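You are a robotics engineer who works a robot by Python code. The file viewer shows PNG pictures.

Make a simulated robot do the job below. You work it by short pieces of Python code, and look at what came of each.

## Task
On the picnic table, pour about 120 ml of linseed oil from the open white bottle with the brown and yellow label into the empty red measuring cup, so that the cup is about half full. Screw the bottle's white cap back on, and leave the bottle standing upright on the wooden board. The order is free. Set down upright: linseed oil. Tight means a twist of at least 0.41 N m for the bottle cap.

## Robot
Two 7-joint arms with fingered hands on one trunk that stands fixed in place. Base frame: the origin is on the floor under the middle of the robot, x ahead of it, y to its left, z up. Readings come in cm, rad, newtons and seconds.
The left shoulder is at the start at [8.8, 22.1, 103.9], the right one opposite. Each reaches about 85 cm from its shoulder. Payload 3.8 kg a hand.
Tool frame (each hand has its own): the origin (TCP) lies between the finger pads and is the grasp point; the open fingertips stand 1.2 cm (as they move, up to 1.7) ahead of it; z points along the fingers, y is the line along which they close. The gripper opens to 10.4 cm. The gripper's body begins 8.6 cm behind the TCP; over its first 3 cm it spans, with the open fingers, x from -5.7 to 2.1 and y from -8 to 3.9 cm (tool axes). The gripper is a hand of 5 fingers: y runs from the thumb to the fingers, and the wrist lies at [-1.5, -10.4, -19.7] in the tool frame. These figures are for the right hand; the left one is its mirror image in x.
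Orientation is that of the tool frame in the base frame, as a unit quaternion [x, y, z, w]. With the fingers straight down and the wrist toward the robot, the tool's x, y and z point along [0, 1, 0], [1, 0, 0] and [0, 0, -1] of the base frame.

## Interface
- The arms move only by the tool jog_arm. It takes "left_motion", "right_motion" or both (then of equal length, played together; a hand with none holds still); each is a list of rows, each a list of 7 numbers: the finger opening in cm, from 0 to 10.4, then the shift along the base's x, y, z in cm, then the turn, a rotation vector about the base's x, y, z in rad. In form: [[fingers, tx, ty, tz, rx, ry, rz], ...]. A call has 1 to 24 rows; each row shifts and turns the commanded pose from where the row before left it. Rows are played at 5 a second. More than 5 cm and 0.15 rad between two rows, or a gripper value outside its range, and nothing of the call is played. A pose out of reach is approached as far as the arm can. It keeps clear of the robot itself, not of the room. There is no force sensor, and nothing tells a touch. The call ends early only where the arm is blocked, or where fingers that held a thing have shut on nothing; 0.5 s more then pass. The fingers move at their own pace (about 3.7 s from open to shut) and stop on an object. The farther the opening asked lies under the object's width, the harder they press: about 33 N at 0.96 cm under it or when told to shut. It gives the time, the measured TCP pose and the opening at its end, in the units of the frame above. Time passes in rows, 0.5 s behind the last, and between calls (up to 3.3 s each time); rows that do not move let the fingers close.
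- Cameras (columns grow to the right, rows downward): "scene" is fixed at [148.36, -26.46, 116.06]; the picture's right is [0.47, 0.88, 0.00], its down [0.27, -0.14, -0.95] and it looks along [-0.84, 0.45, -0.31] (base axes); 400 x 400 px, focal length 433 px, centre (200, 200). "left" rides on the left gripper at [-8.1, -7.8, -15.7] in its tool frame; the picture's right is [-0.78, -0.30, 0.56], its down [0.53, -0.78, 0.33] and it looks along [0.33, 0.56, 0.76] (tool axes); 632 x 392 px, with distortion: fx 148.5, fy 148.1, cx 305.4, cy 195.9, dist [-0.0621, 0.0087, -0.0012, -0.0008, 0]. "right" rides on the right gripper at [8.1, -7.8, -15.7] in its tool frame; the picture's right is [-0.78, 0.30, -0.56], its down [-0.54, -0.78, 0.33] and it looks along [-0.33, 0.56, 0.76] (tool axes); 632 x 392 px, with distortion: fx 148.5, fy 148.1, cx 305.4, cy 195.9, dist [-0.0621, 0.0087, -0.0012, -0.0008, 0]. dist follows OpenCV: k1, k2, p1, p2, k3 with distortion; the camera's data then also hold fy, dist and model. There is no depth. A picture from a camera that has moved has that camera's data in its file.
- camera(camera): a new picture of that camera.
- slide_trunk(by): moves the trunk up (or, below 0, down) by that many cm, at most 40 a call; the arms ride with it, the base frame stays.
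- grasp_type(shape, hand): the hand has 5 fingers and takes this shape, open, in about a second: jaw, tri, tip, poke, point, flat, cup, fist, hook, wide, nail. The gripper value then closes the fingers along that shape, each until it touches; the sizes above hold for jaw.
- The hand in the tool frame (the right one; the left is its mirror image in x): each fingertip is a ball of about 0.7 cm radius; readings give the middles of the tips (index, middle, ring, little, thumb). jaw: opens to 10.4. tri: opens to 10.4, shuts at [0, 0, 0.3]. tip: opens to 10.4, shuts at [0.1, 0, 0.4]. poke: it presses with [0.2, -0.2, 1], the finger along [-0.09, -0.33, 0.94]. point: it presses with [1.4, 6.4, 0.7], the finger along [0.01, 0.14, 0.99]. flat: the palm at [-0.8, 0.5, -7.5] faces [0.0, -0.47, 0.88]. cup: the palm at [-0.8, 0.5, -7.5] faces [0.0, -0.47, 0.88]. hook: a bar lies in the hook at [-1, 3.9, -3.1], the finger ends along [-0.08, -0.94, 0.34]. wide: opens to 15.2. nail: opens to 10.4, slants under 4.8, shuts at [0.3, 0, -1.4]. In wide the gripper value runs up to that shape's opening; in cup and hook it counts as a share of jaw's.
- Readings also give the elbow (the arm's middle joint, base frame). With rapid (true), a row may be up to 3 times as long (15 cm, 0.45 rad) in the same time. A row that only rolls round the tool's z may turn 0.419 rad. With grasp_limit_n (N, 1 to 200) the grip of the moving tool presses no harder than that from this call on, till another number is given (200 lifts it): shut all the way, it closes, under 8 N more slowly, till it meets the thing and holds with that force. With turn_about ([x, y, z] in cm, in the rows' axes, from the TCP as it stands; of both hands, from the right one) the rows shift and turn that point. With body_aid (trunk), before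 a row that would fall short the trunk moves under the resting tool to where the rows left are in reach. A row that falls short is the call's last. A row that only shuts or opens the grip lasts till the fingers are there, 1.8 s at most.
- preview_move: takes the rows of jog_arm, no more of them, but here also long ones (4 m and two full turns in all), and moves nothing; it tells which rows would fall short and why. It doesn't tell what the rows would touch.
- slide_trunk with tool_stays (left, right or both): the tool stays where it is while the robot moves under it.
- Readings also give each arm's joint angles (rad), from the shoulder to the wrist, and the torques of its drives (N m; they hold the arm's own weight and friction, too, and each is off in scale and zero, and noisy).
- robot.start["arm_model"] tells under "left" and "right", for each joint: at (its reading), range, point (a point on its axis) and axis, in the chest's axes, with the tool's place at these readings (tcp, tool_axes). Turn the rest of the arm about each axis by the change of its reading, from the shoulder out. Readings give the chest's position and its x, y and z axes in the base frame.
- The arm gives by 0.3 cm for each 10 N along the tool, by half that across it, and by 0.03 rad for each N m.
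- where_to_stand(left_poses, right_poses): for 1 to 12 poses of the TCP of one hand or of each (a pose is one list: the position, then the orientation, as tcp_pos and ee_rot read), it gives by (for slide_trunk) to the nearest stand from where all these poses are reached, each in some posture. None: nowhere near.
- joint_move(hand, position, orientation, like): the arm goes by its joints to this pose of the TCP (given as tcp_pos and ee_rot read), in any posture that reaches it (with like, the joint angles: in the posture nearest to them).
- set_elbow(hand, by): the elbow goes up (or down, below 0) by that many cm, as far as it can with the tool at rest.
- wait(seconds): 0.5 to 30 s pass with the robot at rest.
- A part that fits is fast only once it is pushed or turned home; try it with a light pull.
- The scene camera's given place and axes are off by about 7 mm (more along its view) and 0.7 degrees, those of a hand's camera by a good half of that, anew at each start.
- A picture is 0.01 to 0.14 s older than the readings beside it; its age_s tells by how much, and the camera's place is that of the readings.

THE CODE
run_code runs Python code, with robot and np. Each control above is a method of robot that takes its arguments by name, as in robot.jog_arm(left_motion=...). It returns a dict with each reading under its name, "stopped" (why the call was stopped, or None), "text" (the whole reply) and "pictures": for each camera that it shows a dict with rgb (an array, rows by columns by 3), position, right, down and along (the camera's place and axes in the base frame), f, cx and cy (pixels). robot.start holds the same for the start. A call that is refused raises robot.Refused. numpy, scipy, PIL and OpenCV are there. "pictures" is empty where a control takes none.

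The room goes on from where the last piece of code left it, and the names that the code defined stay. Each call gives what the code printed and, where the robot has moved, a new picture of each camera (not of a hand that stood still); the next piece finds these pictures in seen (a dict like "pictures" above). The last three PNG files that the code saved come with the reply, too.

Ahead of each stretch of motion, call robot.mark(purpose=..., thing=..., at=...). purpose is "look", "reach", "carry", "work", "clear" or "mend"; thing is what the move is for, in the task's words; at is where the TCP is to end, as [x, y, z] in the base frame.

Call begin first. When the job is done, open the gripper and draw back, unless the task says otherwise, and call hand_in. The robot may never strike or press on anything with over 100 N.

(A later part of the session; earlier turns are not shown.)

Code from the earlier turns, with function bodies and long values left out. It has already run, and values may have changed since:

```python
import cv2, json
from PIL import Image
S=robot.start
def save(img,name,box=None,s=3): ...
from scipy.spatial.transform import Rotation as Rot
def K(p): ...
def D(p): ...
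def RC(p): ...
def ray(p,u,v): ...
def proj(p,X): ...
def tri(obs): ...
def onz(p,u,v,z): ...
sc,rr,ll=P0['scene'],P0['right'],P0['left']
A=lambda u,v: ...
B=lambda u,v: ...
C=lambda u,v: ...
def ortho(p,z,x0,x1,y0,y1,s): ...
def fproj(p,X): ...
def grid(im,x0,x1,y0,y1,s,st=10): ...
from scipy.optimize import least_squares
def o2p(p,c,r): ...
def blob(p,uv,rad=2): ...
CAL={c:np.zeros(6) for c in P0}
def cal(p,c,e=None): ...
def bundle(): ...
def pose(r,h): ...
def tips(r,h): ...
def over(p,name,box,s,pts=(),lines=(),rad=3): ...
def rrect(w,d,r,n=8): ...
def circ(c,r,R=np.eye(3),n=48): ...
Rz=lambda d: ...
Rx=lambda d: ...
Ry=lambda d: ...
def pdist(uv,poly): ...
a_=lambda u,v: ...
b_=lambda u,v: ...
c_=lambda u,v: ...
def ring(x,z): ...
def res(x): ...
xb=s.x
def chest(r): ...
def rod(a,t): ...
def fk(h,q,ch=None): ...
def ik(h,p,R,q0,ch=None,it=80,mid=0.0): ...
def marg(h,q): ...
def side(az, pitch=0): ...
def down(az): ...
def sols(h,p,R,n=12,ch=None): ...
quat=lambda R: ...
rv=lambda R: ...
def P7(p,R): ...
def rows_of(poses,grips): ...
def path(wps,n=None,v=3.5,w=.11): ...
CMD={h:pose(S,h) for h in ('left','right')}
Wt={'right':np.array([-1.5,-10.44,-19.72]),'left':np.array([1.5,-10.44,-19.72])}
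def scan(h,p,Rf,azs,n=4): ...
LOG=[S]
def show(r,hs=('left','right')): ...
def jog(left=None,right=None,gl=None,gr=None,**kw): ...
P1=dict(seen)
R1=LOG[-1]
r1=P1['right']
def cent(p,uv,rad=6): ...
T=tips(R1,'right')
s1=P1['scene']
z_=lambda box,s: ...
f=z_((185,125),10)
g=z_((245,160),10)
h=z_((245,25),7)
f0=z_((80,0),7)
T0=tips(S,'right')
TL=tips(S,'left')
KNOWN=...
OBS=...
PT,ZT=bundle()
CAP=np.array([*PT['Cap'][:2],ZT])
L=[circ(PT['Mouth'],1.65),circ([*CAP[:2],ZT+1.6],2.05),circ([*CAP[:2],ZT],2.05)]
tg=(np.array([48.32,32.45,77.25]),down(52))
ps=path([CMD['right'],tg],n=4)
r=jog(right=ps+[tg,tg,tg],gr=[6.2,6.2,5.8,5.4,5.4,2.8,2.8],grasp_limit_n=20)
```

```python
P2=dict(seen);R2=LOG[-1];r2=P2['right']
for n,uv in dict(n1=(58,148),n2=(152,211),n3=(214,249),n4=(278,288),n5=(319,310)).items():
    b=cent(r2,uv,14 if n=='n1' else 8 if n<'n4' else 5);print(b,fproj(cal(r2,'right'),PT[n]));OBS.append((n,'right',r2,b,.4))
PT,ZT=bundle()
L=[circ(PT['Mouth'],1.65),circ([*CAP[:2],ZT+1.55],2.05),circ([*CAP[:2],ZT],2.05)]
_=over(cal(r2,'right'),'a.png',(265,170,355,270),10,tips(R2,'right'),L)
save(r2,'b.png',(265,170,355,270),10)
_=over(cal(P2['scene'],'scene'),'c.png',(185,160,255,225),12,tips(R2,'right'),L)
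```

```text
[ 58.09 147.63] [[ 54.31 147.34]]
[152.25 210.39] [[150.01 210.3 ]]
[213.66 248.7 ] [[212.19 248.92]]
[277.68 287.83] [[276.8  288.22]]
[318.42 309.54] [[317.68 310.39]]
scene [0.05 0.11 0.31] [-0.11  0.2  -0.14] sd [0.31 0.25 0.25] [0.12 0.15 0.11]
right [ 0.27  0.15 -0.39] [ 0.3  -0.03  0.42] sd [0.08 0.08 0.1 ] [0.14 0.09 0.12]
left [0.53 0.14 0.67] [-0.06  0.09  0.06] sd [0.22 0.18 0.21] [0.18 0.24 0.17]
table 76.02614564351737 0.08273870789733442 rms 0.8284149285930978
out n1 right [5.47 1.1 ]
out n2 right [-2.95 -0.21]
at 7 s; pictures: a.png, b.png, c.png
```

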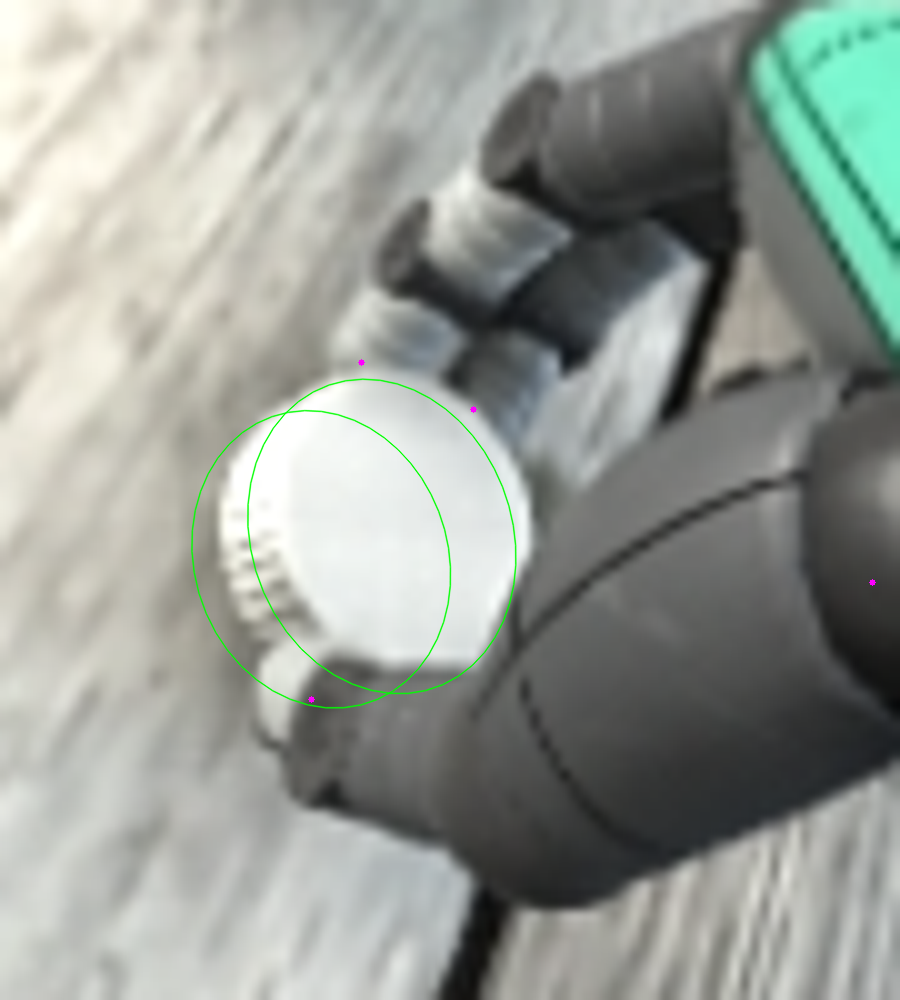

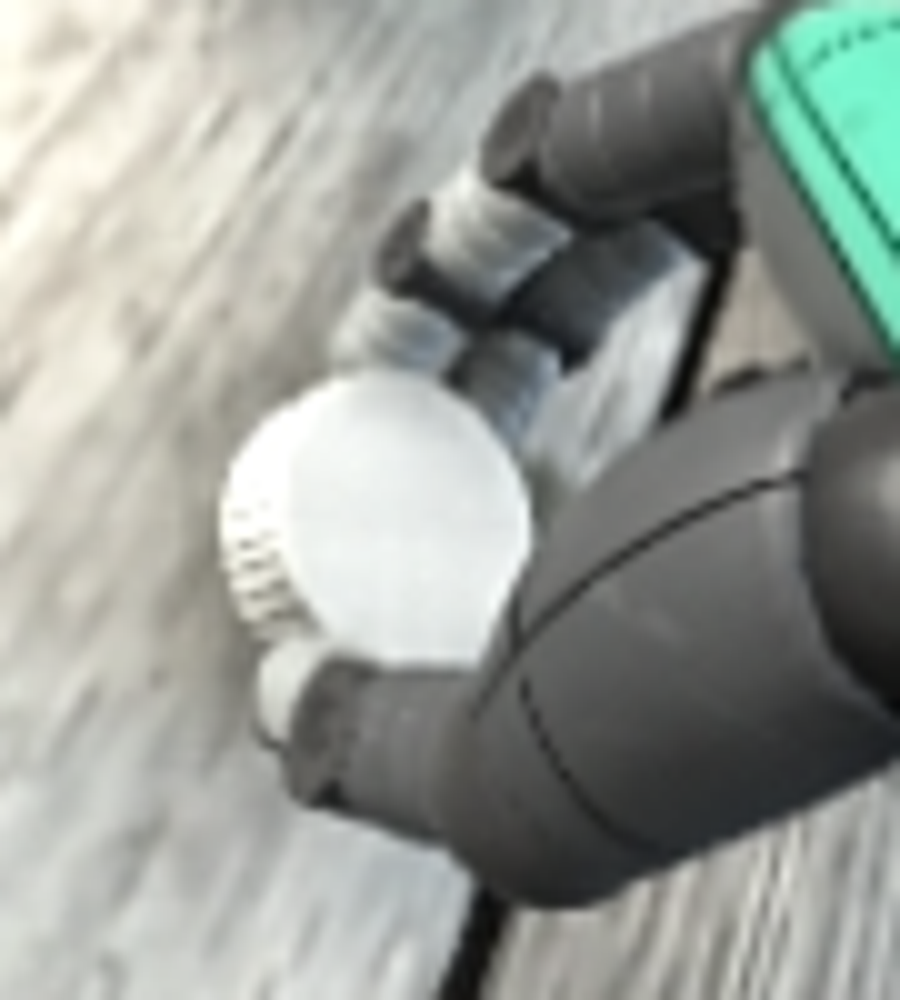

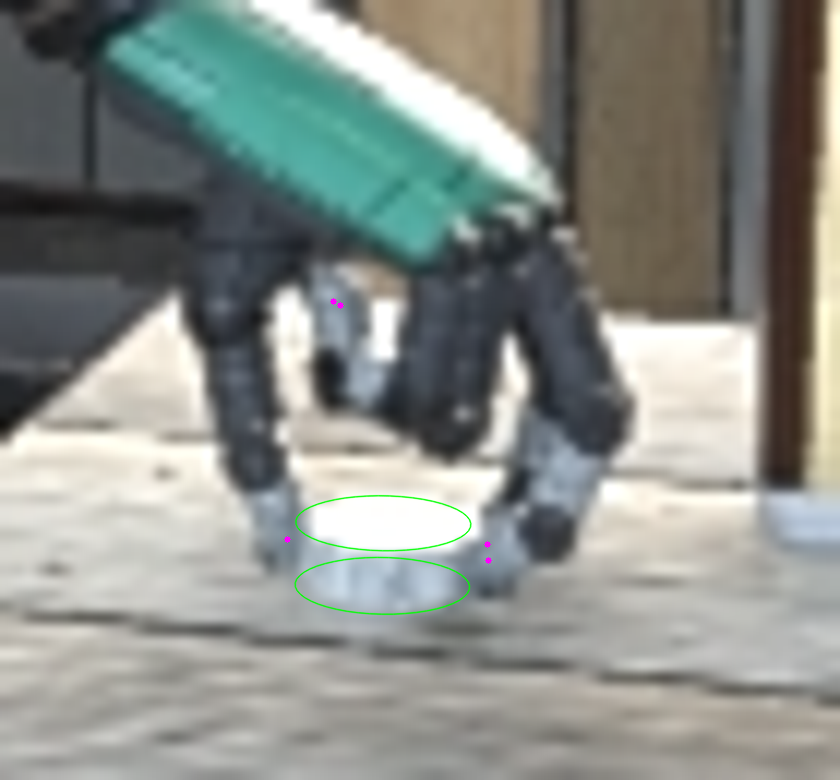

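```python
W=np.array([69,5,87.])
robot.mark(purpose='carry',thing='white cap',at=list(map(float,W)))
p0=CMD['right'][0]
ps=path([CMD['right'],(p0+[0,-.3,4],down(51)),(p0+[4,-7,9.5],down(38)),(W,down(0))])
pv=robot.preview_move(right_motion=rows_of(ps,[2.8]*(len(ps)-1)));print(pv['text'])
if 'every row' in pv['text']:
    r=jog(right=ps);show(r,['right']);print(r['right_fingertips'])
```

```text
every row is in reach
right fingertips at the last pose, as now bent (base frame): [[71.4, 5.9, 86.7], [71.5, 4.1, 86.8], [68.3, 2.5, 93.3], [68.3, 1.4, 93.8], [66.7, 5.0, 86.8]]
t 10.4 stopped None chest [5.03, -0.13, 104.99]
right [68.94  4.96 87.06] err [-0.06 -0.04  0.06] [ 0.08 -0.08  0.24] grip 3.33 
  q [1.911, 0.11, -1.581, 1.1, -2.068, 1.253, -2.073] 
  tq [17.04, 1.63, 5.96, -0.31, -0.59, -0.4, -0.02] elbow [38.1, -22.4, 105.82]
[[0.88, 2.34, 0.45], [-0.86, 2.55, 0.4], [-2.49, -0.51, -6.51], [-3.77, -0.57, -7.08], [-0.03, -2.29, 0.29]]
at 10 s; pictures: scene, right
```

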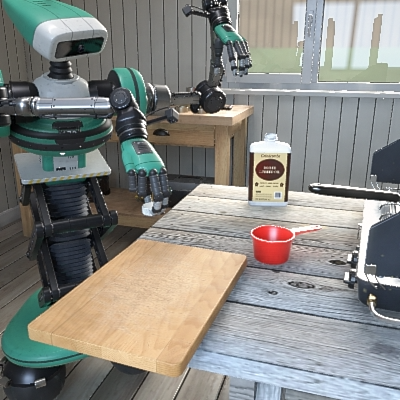

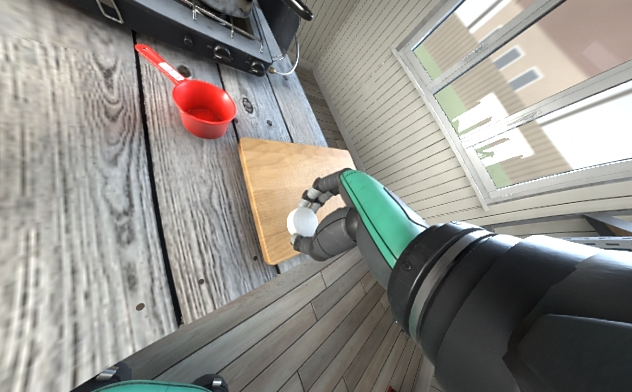

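```python
P3=dict(seen);R3=LOG[-1];r3=P3['right'];s3=P3['scene']
for n,uv in dict(n6=(140,306),n7=(255,258),k1=(269,122),k3=(184,71)).items():
    b=cent(r3,uv,8 if n in('n6',) else 3 if n!='k3' else 9);print(n,b,fproj(cal(r3,'right'),PT[n]))
    if n!='k3':OBS.append((n,'right',r3,b,.4))
save(r3,'a.png',(160,65,250,150),12)
save(s3,'b.png',(243,215,305,272),16)
save(s3,'c.png',(125,170,185,225),14)
```

```text
n6 [139.78 306.45] [[137.92 307.21]]
n7 [255.15 257.68] [[254.66 257.65]]
k1 [269.   123.11] [[268.51 123.18]]
k3 [183.72  71.06] [[182.89  71.4 ]]
at 10 s; pictures: a.png, b.png, c.png
```

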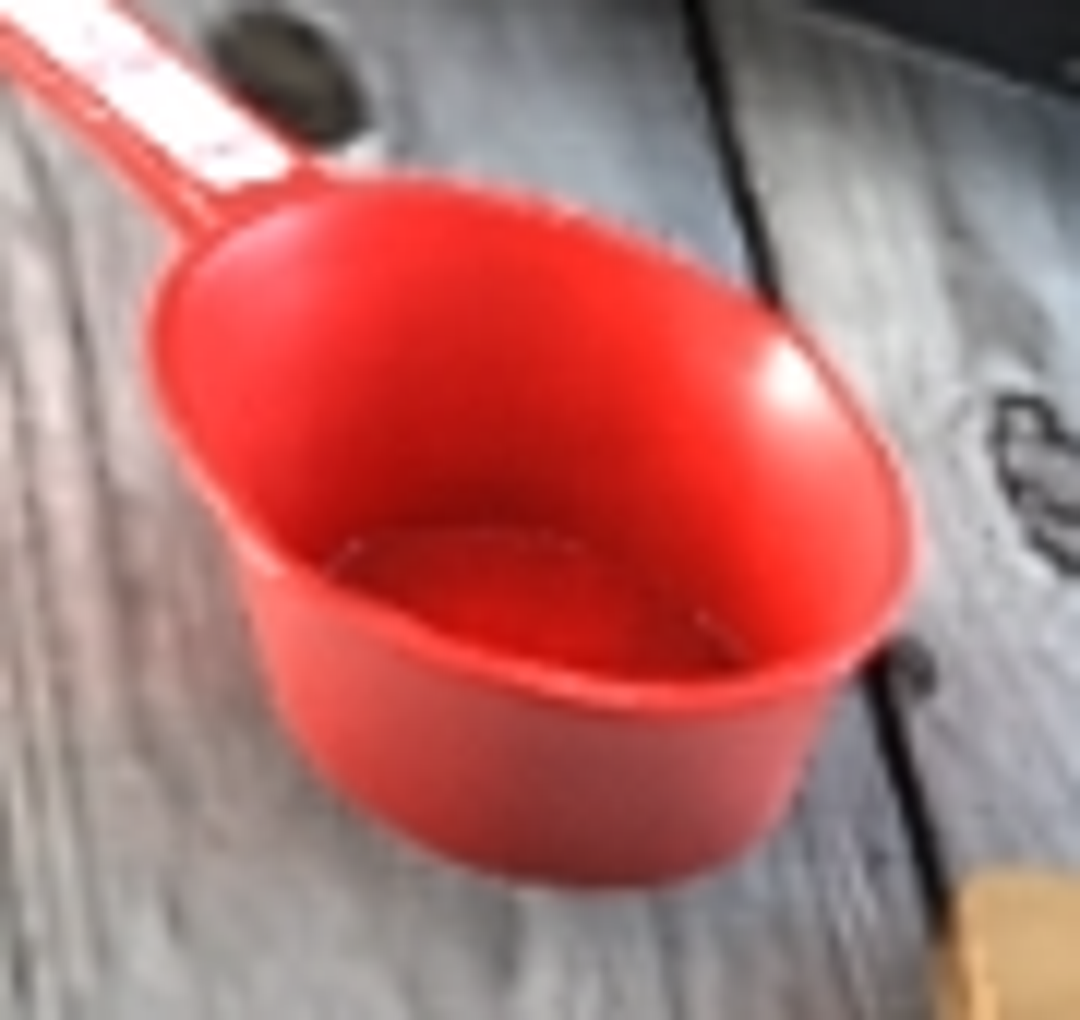

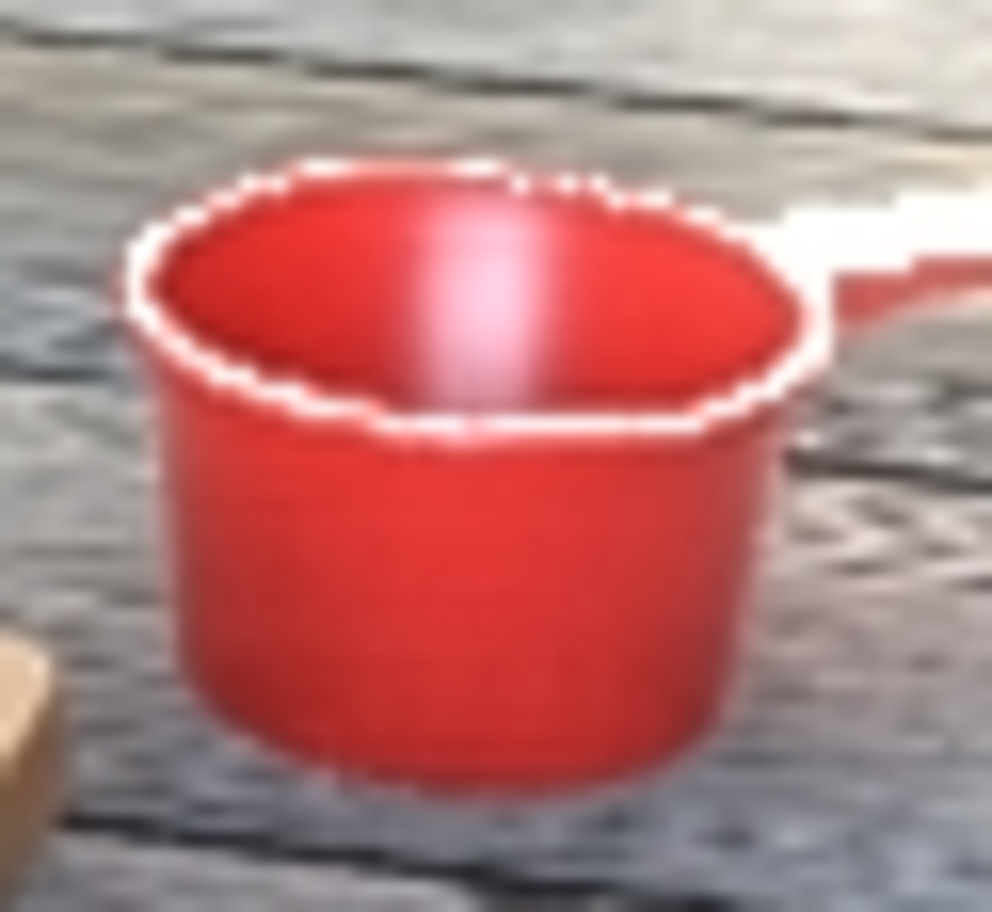

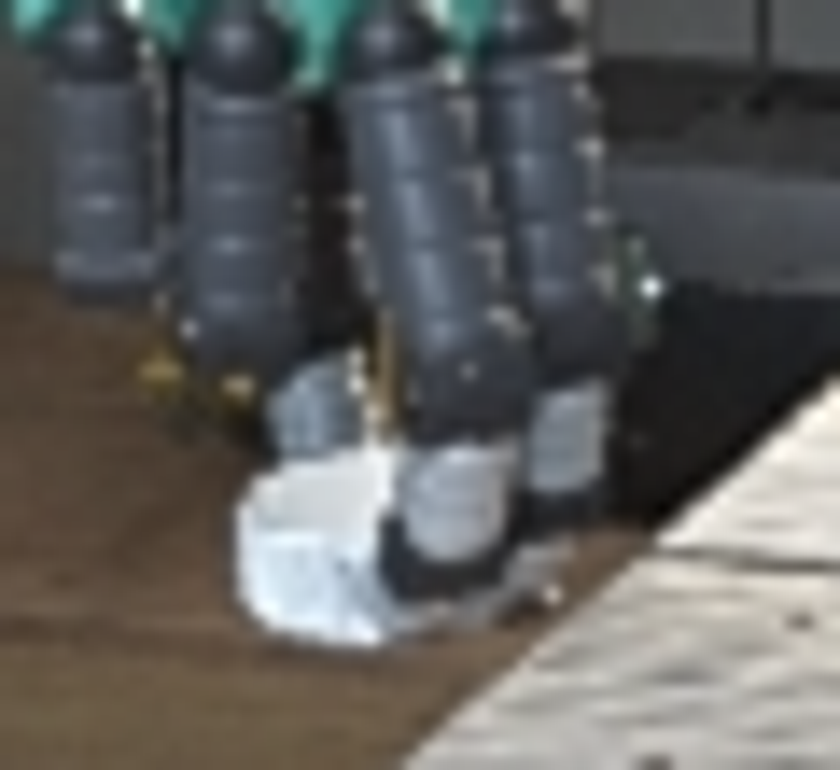

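```python
for c in CAL: CAL[c]=np.r_[CAL[c][:6],0,0,0]
def cal(p,c,e=None):
    e=CAL[c] if e is None else e
    R=RC(p);q=dict(p);q['position']=np.array(p['position'])+R@e[:3];R2=R@Rot.from_rotvec(e[3:6]).as_matrix()
    q['right'],q['down'],q['along']=R2.T
    q['f']=p['f']*(1+e[6]);q['fy']=p.get('fy',p['f'])*(1+e[6]);q['cx']=p['cx']+e[7];q['cy']=p['cy']+e[8];return q
def bundle():
    names=sorted({o[0] for o in OBS});cams=['scene','right','left']
    X0=[tri([(cal(o[2],o[1]),*o[3]) for o in OBS if o[0]==n])[0] for n in names]
    sig={'scene':np.array([.45,.45,.8,.008,.008,.008,.003,.5,.5]),'right':np.array([.25,.25,.4,.0045,.0045,.0045,.004,.5,.5])};sig['left']=sig['right']
    def res(x):
        E={c:x[9*i:9*i+9] for i,c in enumerate(cams)};zt=x[27];X=dict(zip(names,x[28:].reshape(-1,3)));C_={}
        def cc(p,c):
            if id(p) not in C_: C_[id(p)]=cal(p,c,E[c])
            return C_[id(p)]
        r=[(fproj(cc(p,c),X[n])[0]-uv)/s for n,c,p,uv,s in OBS]
        r+=[(fproj(cc(p,c),Xk)[0]-uv)/s for Xk,c,p,uv,s in KNOWN]
        r+=[E[c]/sig[c] for c in cams]
        r+=[[(X[n][2]-zt)/.05] for n in names if n[0].islower()]
        return np.concatenate(r)
    s=least_squares(res,np.concatenate([CAL[c] for c in cams]+[[76.0]]+X0),loss='soft_l1',f_scale=2,x_scale='jac')
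    sd=np.sqrt(np.diag(np.linalg.inv(s.jac.T@s.jac)))
    for i,c in enumerate(cams): CAL[c]=s.x[9*i:9*i+9];print(c,CAL[c][:3],np.degrees(CAL[c][3:6]),CAL[c][6:]*[100,1,1],'sd',sd[9*i:9*i+3])
    print('table',s.x[27],sd[27],'rms',np.sqrt(np.mean(s.fun**2)))
    for i,o in enumerate(OBS+KNOWN):
        if np.abs(s.fun[2*i:2*i+2]).max()>2: print('out',o[0],o[1],s.fun[2*i:2*i+2])
    return dict(zip(names,s.x[28:].reshape(-1,3))),s.x[27]
PT,ZT=bundle();print(PT['Mouth'],PT['Cup'])
f=z_((160,65),12);g=z_((243,215),16)
RIM_R=[f(*a) for a in [(153,335),(185,262),(400,178),(560,215),(700,272),(810,350),(885,460),(915,550),(885,625),(790,676),(680,697),(560,685),(400,628),(265,560),(185,450)]]
RIM_S=[g(*a) for a in [(133,290),(175,228),(260,183),(340,167),(470,168),(620,198),(700,213),(820,320),(790,378),(715,412),(620,424),(420,421),(310,400),(228,375),(165,333)]]
BOT_R=[f(*a) for a in [(330,575),(355,545),(420,530),(490,530),(570,546),(700,617),(745,657)]]
OB_R=[f(*a) for a in [(310,755),(400,835),(500,878),(600,890),(700,873),(765,815)]]
OB_S=[g(*a) for a in [(215,722),(320,770),(430,793),(520,797),(620,780),(700,735)]]
def fitcup():
    rc,sc_=cal(r3,'right'),cal(s3,'scene')
    def res(x):
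        rim=circ(x[:3],x[3],n=120);bot=circ([x[0],x[1],x[4]],x[5],n=120);ob=circ([x[0],x[1],ZT+.1],x[6],n=120)
        return [pdist(q,fproj(rc,rim)) for q in RIM_R]+[pdist(q,fproj(sc_,rim)) for q in RIM_S]+[pdist(q,fproj(rc,bot)) for q in BOT_R]+[pdist(q,fproj(rc,ob)) for q in OB_R]+[pdist(q,fproj(sc_,ob)) for q in OB_S]+[(x[4]-ZT-.2)/.2]
    s=least_squares(res,[81.3,26.6,81.6,4.4,76.2,3.3,3.6]);print(s.x,s.fun);return s.x
xc=fitcup()
L=[circ(xc[:3],xc[3]),circ([*xc[:2],xc[4]],xc[5]),circ([*xc[:2],ZT+.1],xc[6]),circ([*xc[:2],80.5],4.1),circ([*xc[:2],78.5],3.9),circ([*xc[:2],76.7],3.7)]
_=over(cal(r3,'right'),'a.png',(160,65,250,150),12,(),L);_=over(cal(s3,'scene'),'b.png',(243,215,305,272),16,(),L)
p,R=pose(R3,'right');L=[circ(p+R@[-.3,.16,z],1.9,R) for z in (-.3,1.3)]
i1=over(cal(s3,'scene'),None,(130,185,175,225),16,tips(R3,'right'),L);i2=over(cal(r3,'right'),None,(275,195,330,245),12.8,tips(R3,'right'),L)
Image.fromarray(np.hstack([i1,i2])).save('c.png')
```

```text
scene [0.04 0.26 0.28] [-0.04  0.19 -0.09] [ 0.06 -0.02  0.03] sd [0.25 0.23 0.35]
right [ 0.21  0.15 -0.56] [ 0.21 -0.26  0.3 ] [ 0.62 -0.9   0.3 ] sd [0.08 0.07 0.1 ]
left [0.36 0.14 0.41] [-0.08  0.12 -0.02] [ 0.16 -0.29 -0.12] sd [0.2  0.18 0.24]
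table 76.02158394495136 0.07578639230441993 rms 0.6521277102311827
out n1 right [3.16 0.61]
[51.51 47.48 96.45] [81.38 26.57 81.54]
[81.39 26.57 81.6   4.51 76.26  3.56  3.47] [0.23 0.31 0.34 0.33 0.11 0.4  0.13 0.67 0.32 0.73 0.41 0.3  0.26 1.25 0.32 0.07 0.61 0.09 0.27 0.02 0.61 0.14 0.76 0.06 0.14 0.13 0.09 0.08 0.12
 0.13 0.77 0.38 0.2  0.13 0.13 0.06 0.21 0.26 0.02 0.09 0.32 0.18 0.24 0.62 0.24 0.24 0.27 0.04 0.32 0.19]
at 10 s; pictures: a.png, b.png, c.png
```

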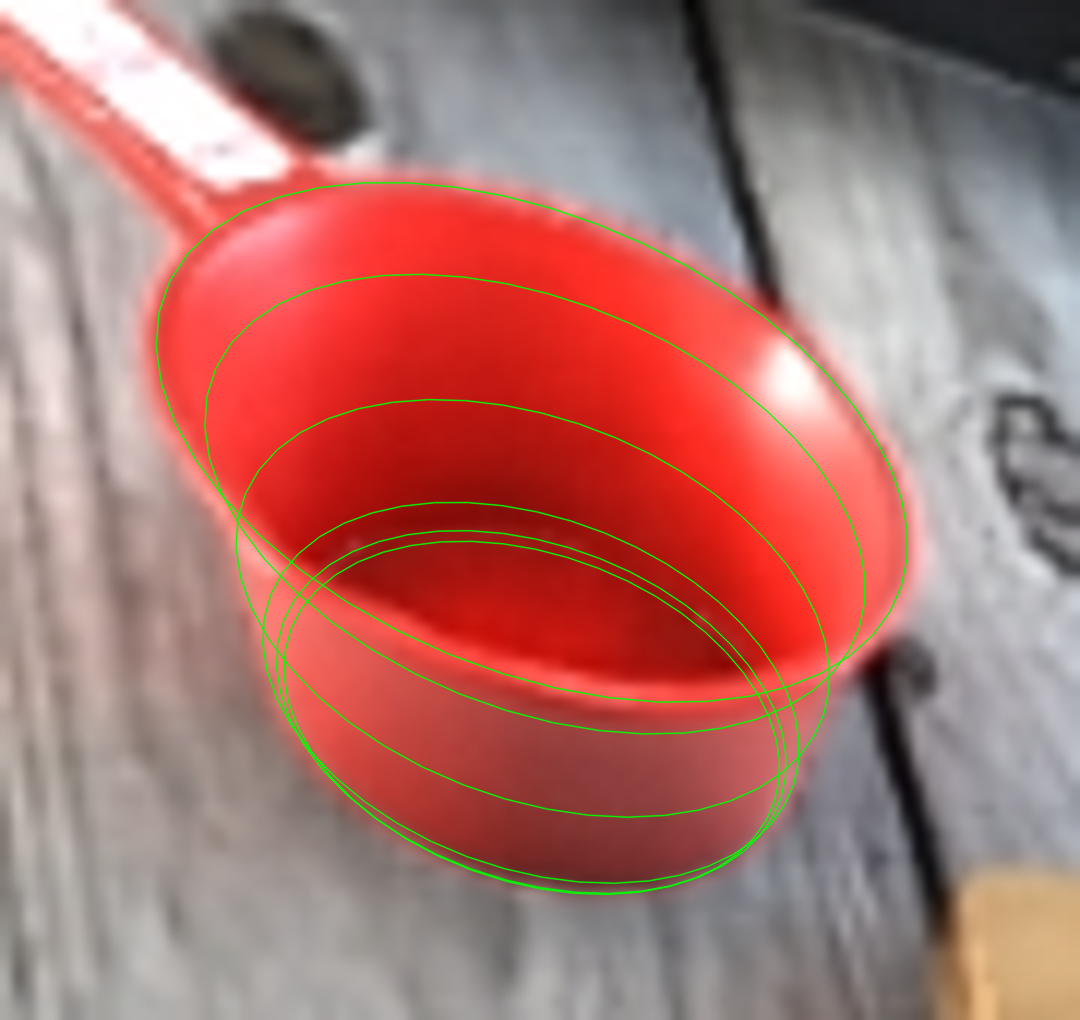

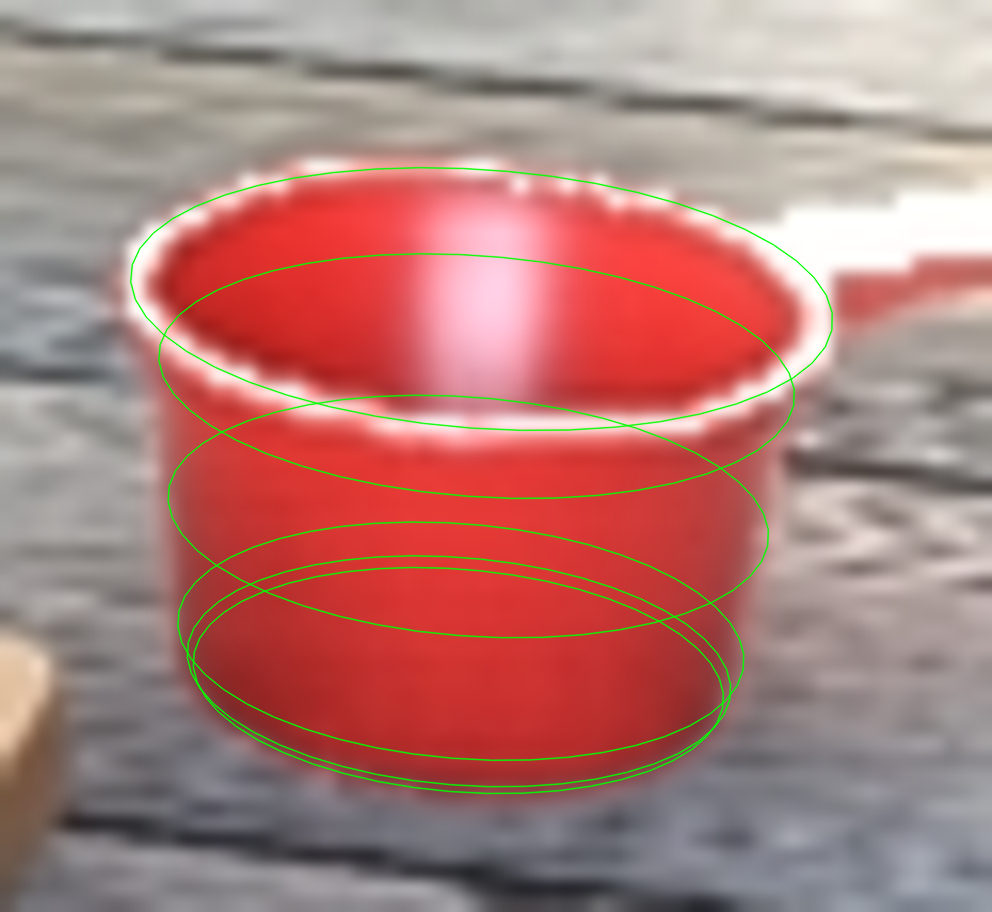

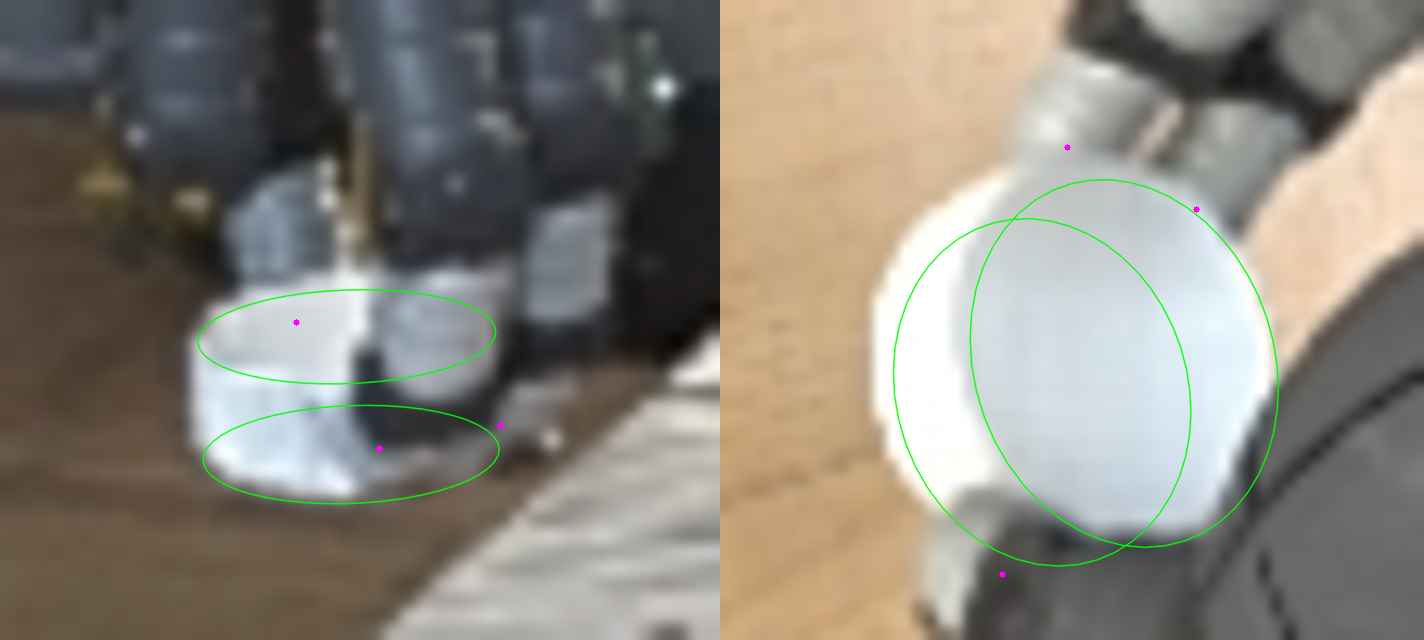

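```python
s0,r0,l0,r1c=cal(sc,'scene'),cal(rr,'right'),cal(ll,'left'),cal(r1,'right')
h=z_((245,25),7)
def res2(x):
    top=fproj(r1c,ring(x,x[6]));bot=fproj(r1c,ring(x,x[7]))
    return res(x)+[pdist(h(*q),top) for q in [(440,430),(470,485),(560,567),(650,645),(690,670),(710,672)]]+[pdist(h(*q),bot) for q in [(118,945),(140,983),(210,1022),(275,1054),(305,1048)]]
s=least_squares(res2,xb);xb=s.x;print(xb,np.abs(s.fun).max())
BOT=np.array([xb[0],xb[1],ZT]);BAZ=xb[2];CUP=np.array([xc[0],xc[1],81.6])
PIT=15
G_p=np.array([-.9,0,8.3]);G_R=side(0,PIT) # tool in the bottle frame
LIP=np.array([1.5,0,20.43])
def tool_b(bp,bR): return bp+bR@G_p,bR@G_R
def by_lip(lp,az,th):
    bR=Rz(az)@Ry(th);return tool_b(np.array(lp)-bR@LIP,bR)
def track(h,ps,q):
    out=[]
    for p,R in ps:
        q,e,pts=ik(h,p,R,q,mid=.02,it=120);out.append((q,e,pts))
    return out
AZ=-45;u=Rz(AZ)[:,0]
gp=tool_b(BOT,Rz(BAZ));pre=(gp[0]-gp[1][:,2]*8.5,gp[1])
keys=[pre,gp,(gp[0]+[0,0,6],gp[1]),tool_b(np.array([63,40,82]),Rz(AZ)),by_lip(CUP-1.5*u+[0,0,13],AZ,50),by_lip(CUP-1.5*u+[0,0,6.5],AZ,75),by_lip(CUP-1.5*u+[0,0,5.5],AZ,98),by_lip(CUP-1.5*u+[0,0,13],AZ,50),tool_b(np.array([66,30,84]),Rz(AZ)),tool_b(np.array([72,2,78.4]),Rz(AZ))]
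for q0 in ([.58,-.07,.14,1.79,-1.48,-1.62,2.48],[.58,-.1,.16,1.79,1.63,1.58,-.67],[.5,.4,-.3,1.79,1.9,1.8,-.3]):
    q,e,pts=ik('left',*pre,q0);print('start',q,e,pts[3])
    for a,b in zip(keys[:-1],keys[1:]):
        o=track('left',path([a,b]),q);q=o[-1][0];print(q,round(max(x[1] for x in o),2),round(min(marg('left',x[0]) for x in o),2),'elb',o[-1][2][3],'wr',o[-1][2][5],'tcp',b[0])
print(robot.preview_move(left_motion=rows_of([CMD['left'],(pre[0]+[0,0,3],pre[1]),gp],[10.4]*2))['text'])
```

```text
[51.51 47.52 58.35 11.36  5.61  1.15 91.76 77.8 ] 1.0138666645353385
start [ 0.42 -0.18 -0.02  1.97 -1.62 -1.72  2.46] 1.597742199014068e-05 [15.77 16.72 75.91]
[ 0.54 -0.07  0.13  1.76 -1.48 -1.62  2.54] 0.0 0.23 elb [19.18 20.25 76.54] wr [49.74 24.72 87.99] tcp [51.04 46.75 84.32]
[ 0.63 -0.08  0.13  1.84 -1.51 -1.63  2.37] 0.0 0.32 elb [21.56 20.09 77.59] wr [49.74 24.72 93.99] tcp [51.04 46.75 90.32]
[ 0.16  0.87  0.33  1.85  1.14 -0.53  1.2 ] 0.0 0.28 elb [ 9.42 45.03 85.67] wr [41.23 47.   93.97] tcp [62.36 40.64 90.3 ]
[ 1.26  0.77 -0.57  1.39  0.63 -1.34  1.18] 0.0 0.67 elb [28.52 41.14 93.7 ] wr [ 58.44  34.76 105.89] tcp [72.67 35.29 88.64]
[ 1.51  0.65 -0.86  1.16  0.53 -1.58  1.02] 0.0 0.43 elb [32.59 37.91 97.66] wr [ 63.17  30.02 107.01] tcp [71.61 36.35 87.28]
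[ 1.81  0.34 -1.14  0.63  0.46 -1.68  0.77] 0.0 0.32 elb [ 37.17  29.16 104.05] wr [ 69.17  24.02 109.91] tcp [72.08 35.89 91.16]
[ 1.43  0.9  -0.89  1.39  0.8  -1.24  1.31] 0.0 0.32 elb [27.78 43.41 97.51] wr [ 58.44  34.75 105.89] tcp [72.67 35.29 88.64]
[ 0.52  1.26 -0.32  1.97  0.35 -0.44  2.36] 0.0 0.54 elb [13.79 49.53 94.98] wr [44.23 36.99 95.97] tcp [65.36 30.64 92.3 ]
[ 0.72  0.13 -0.49  1.69 -0.28 -0.78  1.98] 0.0 0.53 elb [23.59 24.46 78.72] wr [50.23  8.99 90.37] tcp [71.36  2.64 86.7 ]
start [ 0.42 -0.22 -0.    1.97  1.49  1.69 -0.68] 1.829600120391876e-05 [15.71 15.63 76.13]
[ 0.54 -0.1   0.15  1.76  1.64  1.6  -0.61] 0.0 0.2 elb [19.25 19.57 76.62] wr [49.73 24.72 87.98] tcp [51.04 46.75 84.32]
[ 0.63 -0.11  0.15  1.84  1.61  1.61 -0.77] 0.0 0.29 elb [21.62 19.36 77.68] wr [49.73 24.72 93.97] tcp [51.04 46.75 90.32]
[-0.88  1.5   0.89  1.85  2.68  0.11  0.22] 1.91 0.0 elb [  9.66  51.33 102.3 ] wr [41.23 47.   93.96] tcp [62.36 40.64 90.3 ]
[-0.58  2.44  0.45  1.39  1.59 -0.58  1.63] 1.13 0.0 elb [ 27.91  39.82 117.16] wr [ 58.44  34.75 105.89] tcp [72.67 35.29 88.64]
[-0.8   2.53  0.77  1.16  1.5  -1.08  1.34] 0.0 0.04 elb [ 31.77  37.23 113.83] wr [ 63.17  30.02 107.  ] tcp [71.61 36.35 87.28]
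[-1.15  2.57  1.49  0.99  0.92 -1.6   1.  ] 2.41 0.0 elb [ 34.56  35.47 107.38] wr [ 65.73  25.1  109.75] tcp [72.08 35.89 91.16]
[-0.83  2.23  0.93  1.39  1.3  -0.82  1.59] 2.41 0.0 elb [ 27.18  43.61 111.28] wr [ 58.44  34.75 105.89] tcp [72.67 35.29 88.64]
[-1.15  1.7   1.2   1.97 -0.01 -0.4   3.  ] 0.38 0.0 elb [ 15.21  50.66 103.76] wr [44.28 37.   96.47] tcp [65.36 30.64 92.3 ]
[-1.15  2.57  1.17  1.7   0.3  -0.89  3.  ] 4.41 0.0 elb [ 34.57  35.66 106.45] wr [51.57  9.49 95.91] tcp [71.36  2.64 86.7 ]
start [ 0.45  0.13 -0.2   1.97  1.74  2.   -0.66] 0.0015690616896181888 [16.71 25.15 75.83]
[ 0.54 -0.05  0.11  1.76  1.69  1.64 -0.6 ] 0.0 0.12 elb [19.1  20.99 76.47] wr [49.73 24.72 87.98] tcp [51.04 46.75 84.32]
[ 0.63 -0.09  0.14  1.84  1.62  1.62 -0.77] 0.0 0.31 elb [21.58 19.7  77.63] wr [49.73 24.72 93.97] tcp [51.04 46.75 90.32]
[-0.88  1.5   0.89  1.85  2.68  0.11  0.22] 1.91 0.0 elb [  9.66  51.33 102.3 ] wr [41.23 47.   93.96] tcp [62.36 40.64 90.3 ]
[-0.58  2.44  0.45  1.39  1.59 -0.58  1.63] 1.13 0.0 elb [ 27.91  39.82 117.16] wr [ 58.44  34.75 105.89] tcp [72.67 35.29 88.64]
[-0.8   2.53  0.77  1.16  1.5  -1.08  1.34] 0.0 0.04 elb [ 31.77  37.23 113.83] wr [ 63.17  30.02 107.  ] tcp [71.61 36.35 87.28]
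[-1.15  2.57  1.49  0.99  0.92 -1.6   1.  ] 2.41 0.0 elb [ 34.56  35.47 107.38] wr [ 65.73  25.1  109.75] tcp [72.08 35.89 91.16]
[-0.83  2.23  0.93  1.39  1.3  -0.82  1.59] 2.41 0.0 elb [ 27.18  43.61 111.28] wr [ 58.44  34.75 105.89] tcp [72.67 35.29 88.64]
[-1.15  1.7   1.2   1.97 -0.01 -0.4   3.  ] 0.38 0.0 elb [ 15.21  50.66 103.76] wr [44.28 37.   96.47] tcp [65.36 30.64 92.3 ]
[-1.15  2.57  1.17  1.7   0.3  -0.89  3.  ] 4.41 0.0 elb [ 34.57  35.66 106.45] wr [51.57  9.49 95.91] tcp [71.36  2.64 86.7 ]
left hand would fall short: row 1, 2 (row 1: joint 4 at its end (1 is at the shoulder); short by 19.3 cm and 1.972 rad; another posture of the arm reaches the last pose; with body_aid the robot looks for a place from which the rows are in reach)
left fingertips at the last pose, as now bent (base frame): [[46.2, 49.9, 84.9], [45.9, 49.7, 83.2], [45.4, 49.0, 81.7], [44.5, 47.0, 80.7], [56.0, 43.6, 84.3]]
at 10 s; pictures: scene
```

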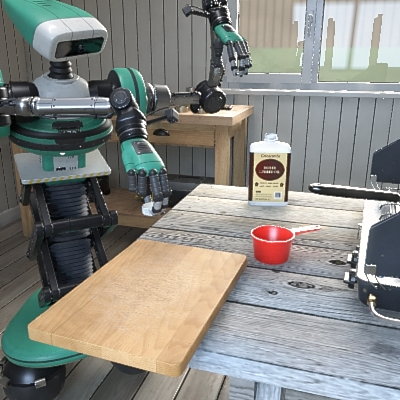

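```python
HP=np.array([[-.6,5.9,.3],[1.1,5.9,.4],[2.8,6,0],[4.3,5.7,-1.9],[0,-6,.2],[-1.5,6,-4],[5,5.5,-5],[-1.7,3,-8],[5,3,-8],[-1.5,-.5,-8.7],[5,-.5,-8.7],[0,-5.5,-4],[0,-4.3,-8],[5,-4,-12],[-8.1,-7.8,-15.7]])
def dbottle(X,bp=None,bR=None):
    bp=BOT if bp is None else bp;bR=Rz(BAZ) if bR is None else bR
    Y=(X-bp)@bR;a=np.abs(Y-[0,0,9.2])-[5.7-1.1,2.8-1.1,9.2-1.1];d1=np.linalg.norm(np.maximum(a,0),axis=1)-1.1
    a=np.abs(Y-[0,0,19])-[1.8,1.8,1.5];return np.minimum(d1,np.linalg.norm(np.maximum(a,0),axis=1))
def bywrist(w,R): return np.array(w,float)-R@Wt['left'],R
ub=Rz(BAZ)[:,0]
pre=(gp[0]-ub*7.5+[0,0,6],gp[1])
wps=[CMD['left'],bywrist([30,43,127],side(-52,72)),bywrist([36,37,118],side(-12,52)),bywrist([41.5,26.5,106],side(28,31)),pre]
ps=path(wps,n=24);rows=rows_of(ps,[10.4]*24);print(np.linalg.norm(np.array(rows)[:,4:],axis=1).max(),np.linalg.norm(np.array(rows)[:,1:4],axis=1).max())
ps2=path([pre,gp],n=5)
o=track('left',ps+ps2[1:],S['left_joint angles'])
for (p,R),(q,e,pts) in list(zip(ps+ps2[1:],o))[1::2]: print(p,q,round(e,2),'elb',pts[3],'clear',dbottle(p+HP@R.T).min().round(1))
sub=(ps[::2]+ps2[1:]);print(robot.preview_move(left_motion=rows_of(sub,[10.4]*(len(sub)-1)))['text'])
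```

```text
0.14079601455426588 2.1365710585769495
[ 34.71  43.39 112.4 ] [-0.03  1.46  1.39  1.97  1.68 -1.99  0.35] 0.0 elb [  9.12  51.38 103.47] clear 17.8
[ 36.63  43.4  111.64] [-0.07  1.45  1.37  1.98  1.62 -1.94  0.49] 0.0 elb [  9.05  51.38 103.2 ] clear 16.3
[ 39.76  43.44 110.26] [-0.12  1.45  1.34  2.01  1.52 -1.86  0.74] 0.0 elb [  9.02  51.37 102.91] clear 13.9
[ 42.97  43.5  108.65] [-0.16  1.45  1.28  2.04  1.42 -1.79  1.04] 0.0 elb [  9.15  51.37 102.89] clear 11.6
[ 46.62  43.83 106.85] [-0.21  1.44  1.21  2.1   1.25 -1.69  1.35] 0.0 elb [  9.16  51.35 102.56] clear 9.6
[ 49.97  44.29 104.87] [-0.25  1.47  1.11  2.14  1.08 -1.63  1.7 ] 0.0 elb [  9.72  51.36 103.08] clear 7.1
[ 51.37  44.44 102.81] [-0.28  1.5   1.01  2.21  0.91 -1.65  2.07] 0.0 elb [ 10.33  51.34 103.57] clear 4.7
[ 51.88  44.35 100.72] [-0.32  1.59  0.89  2.27  0.73 -1.75  2.48] 0.0 elb [ 11.92  51.18 105.32] clear 2.7
[52.17 44.15 98.43] [-0.41  1.78  0.78  2.25  0.68 -1.88  2.93] 0.0 elb [ 15.47  50.16 108.88] clear 1.2
[51.83 43.65 95.76] [-1.15  1.77  1.44  2.22  0.48 -2.01  3.  ] 3.11 elb [ 17.42  50.05 104.77] clear 0.9
[49.52 41.99 92.76] [-1.15  1.71  1.36  2.28  0.4  -2.01  3.  ] 9.09 elb [ 15.6   50.56 104.27] clear 1.7
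[47.56 40.67 90.78] [-1.15  1.64  1.3   2.36  0.33 -2.01  3.  ] 12.89 elb [ 13.57  50.98 103.81] clear 3.7
[47.7  41.33 89.41] [-1.15  1.65  1.27  2.33  0.33 -2.01  3.  ] 13.49 elb [ 13.86  50.93 103.77] clear 3.7
[49.53 44.3  86.62] [-1.15  1.75  1.24  2.16  0.38 -2.01  3.  ] 12.91 elb [ 16.62  50.3  104.06] clear 3.1
[51.04 46.75 84.32] [-1.15  1.84  1.2   2.01  0.44 -2.01  3.  ] 12.69 elb [ 19.08  49.49 104.32] clear 2.7
left hand would fall short: row 10, 11, 12, 13, 14, 15, 16, 17 (row 10: joint 6, 7 at its end (1 is at the shoulder); short by 3.7 cm and 0.297 rad; another posture of the arm reaches the last pose; with body_aid the robot looks for a place from which the rows are in reach)
left fingertips at the last pose, as now bent (base frame): [[46.2, 49.9, 84.8], [46.0, 49.7, 83.2], [45.4, 49.0, 81.6], [44.5, 47.0, 80.7], [56.0, 43.6, 84.3]]
at 10 s; pictures: scene
```

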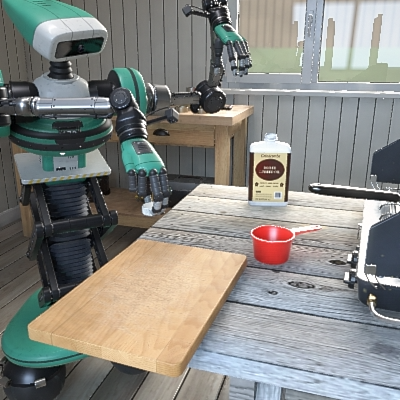

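```python
qa=np.array(LOG[-1]['left_joint angles'])
for back,up,az in [(7.5,6,58),(8,14,50),(9,18,45)]:
    pr=(gp[0]-ub*back+[0,0,up],side(az,15))
    qb,e,pts=ik('left',*pr,[.6,.05,0,2.05,-1.45,-1.75,2.3]);print(pr[0],qb,e,pts[3])
    for t in np.linspace(0,1,11):
        p,R,pts,_=fk('left',qa+(qb-qa)*t);H=p+HP@R.T
        print('  ',p,'wr',pts[5],'el',pts[3],'clear',dbottle(H).min().round(1),'zmin',H[:,2].min().round(1))
    print(robot.where_to_stand(left_poses=[P7(*pr),P7(*gp)])['text'])
```

```text
[47.11 40.37 90.32] [ 0.5  -0.03 -0.09  2.01 -1.53 -1.85  2.35] 0.007742059121313159 [18.11 20.83 76.12]
   [ 34.05  43.05 112.55] wr [ 23.63  44.54 132.29] el [  9.16  51.38 103.5 ] clear 18.3 zmin 112.1
   [ 36.59  49.46 107.49] wr [ 25.77  48.53 127.05] el [ 8.57 50.99 99.07] clear 13.4 zmin 106.9
   [ 38.13  54.92 101.46] wr [ 28.02  51.27 121.08] el [ 8.43 49.89 94.65] clear 13.0 zmin 100.5
   [38.97 58.87 95.05] wr [ 30.47  52.48 114.73] el [ 8.72 48.1  90.39] clear 12.7 zmin 94.0
   [39.52 61.03 89.  ] wr [ 33.13  51.95 108.42] el [ 9.43 45.63 86.45] clear 11.5 zmin 88.0
   [40.19 61.37 84.04] wr [ 35.96  49.64 102.62] el [10.5  42.53 82.97] clear 8.8 zmin 83.2
   [41.29 59.97 80.78] wr [38.82 45.62 97.76] el [11.86 38.89 80.07] clear 5.0 zmin 80.2
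   [42.92 57.   79.65] wr [41.5  40.11 94.25] el [13.42 34.78 77.88] clear 1.4 zmin 78.7
   [44.85 52.6  80.9 ] wr [43.73 33.44 92.38] el [15.06 30.32 76.47] clear -0.3 zmin 79.8
   [46.52 46.97 84.53] wr [45.22 26.03 92.29] el [16.66 25.62 75.88] clear -0.8 zmin 82.5
   [47.1  40.37 90.32] wr [45.67 18.35 93.99] el [18.11 20.83 76.12] clear 4.3 zmin 86.7
by: 0.0
[46.84 39.94 98.32] [ 0.6  -0.01 -0.12  2.19 -1.49 -1.81  2.06] 2.901691770048754e-06 [20.89 21.49 77.21]
   [ 34.05  43.05 112.55] wr [ 23.63  44.54 132.29] el [  9.16  51.38 103.5 ] clear 18.3 zmin 112.1
   [ 36.56  49.01 107.79] wr [ 25.54  47.87 127.23] el [ 8.64 51.   99.13] clear 13.5 zmin 107.3
   [ 38.28  53.95 102.39] wr [ 27.65  49.98 121.67] el [ 8.65 49.93 94.77] clear 12.4 zmin 101.8
   [39.57 57.41 96.92] wr [ 30.01  50.62 115.97] el [ 9.17 48.19 90.58] clear 12.5 zmin 96.3
   [40.77 59.18 92.  ] wr [ 32.59  49.66 110.52] el [10.17 45.79 86.71] clear 10.3 zmin 91.5
   [42.16 59.25 88.27] wr [ 35.31  47.09 105.76] el [11.58 42.77 83.33] clear 7.9 zmin 87.6
   [43.84 57.71 86.23] wr [ 37.96  43.04 102.06] el [13.32 39.21 80.55] clear 4.7 zmin 85.3
   [45.67 54.76 86.22] wr [40.29 37.76 99.74] el [15.26 35.19 78.49] clear 1.0 zmin 85.0
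   [47.21 50.6  88.37] wr [42.   31.6  98.96] el [17.26 30.82 77.23] clear -1.1 zmin 87.2
   [47.85 45.53 92.55] wr [42.78 24.97 99.75] el [19.19 26.21 76.8 ] clear 0.9 zmin 90.5
   [46.84 39.94 98.32] wr [ 42.36  18.34 101.99] el [20.89 21.49 77.21] clear 5.3 zmin 94.7
by: 0.0
[ 46.32  39.09 102.32] [ 0.67 -0.01 -0.13  2.27 -1.46 -1.79  1.89] 0.00010992641015580169 [22.72 21.3  78.12]
   [ 34.05  43.05 112.55] wr [ 23.63  44.54 132.29] el [  9.16  51.38 103.5 ] clear 18.3 zmin 112.1
   [ 36.51  48.8  107.92] wr [ 25.39  47.59 127.29] el [ 8.68 51.   99.12] clear 13.6 zmin 107.5
   [ 38.31  53.45 102.79] wr [ 27.4   49.41 121.9 ] el [ 8.78 49.92 94.74] clear 12.1 zmin 102.4
   [39.8  56.6  97.72] wr [ 29.7   49.76 116.48] el [ 9.46 48.16 90.55] clear 12.4 zmin 97.3
   [41.32 58.06 93.34] wr [ 32.23  48.54 111.44] el [10.66 45.74 86.7 ] clear 9.7 zmin 92.8
   [43.05 57.85 90.22] wr [ 34.86  45.78 107.19] el [12.32 42.71 83.37] clear 6.9 zmin 89.4
   [44.98 56.1  88.83] wr [ 37.37  41.63 104.09] el [14.32 39.12 80.7 ] clear 3.4 zmin 87.7
   [46.84 53.04 89.45] wr [ 39.44  36.37 102.4 ] el [16.52 35.07 78.79] clear -0.5 zmin 88.1
   [48.12 48.93 92.12] wr [ 40.77  30.37 102.21] el [18.76 30.67 77.71] clear -1.1 zmin 90.8
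   [48.17 44.13 96.6 ] wr [ 41.02  24.09 103.48] el [20.88 26.04 77.5 ] clear 3.1 zmin 94.5
   [ 46.32  39.09 102.32] wr [ 39.97  17.96 105.99] el [22.72 21.3  78.12] clear 7.8 zmin 98.7
by: 0.0
at 10 s; pictures: scene
```

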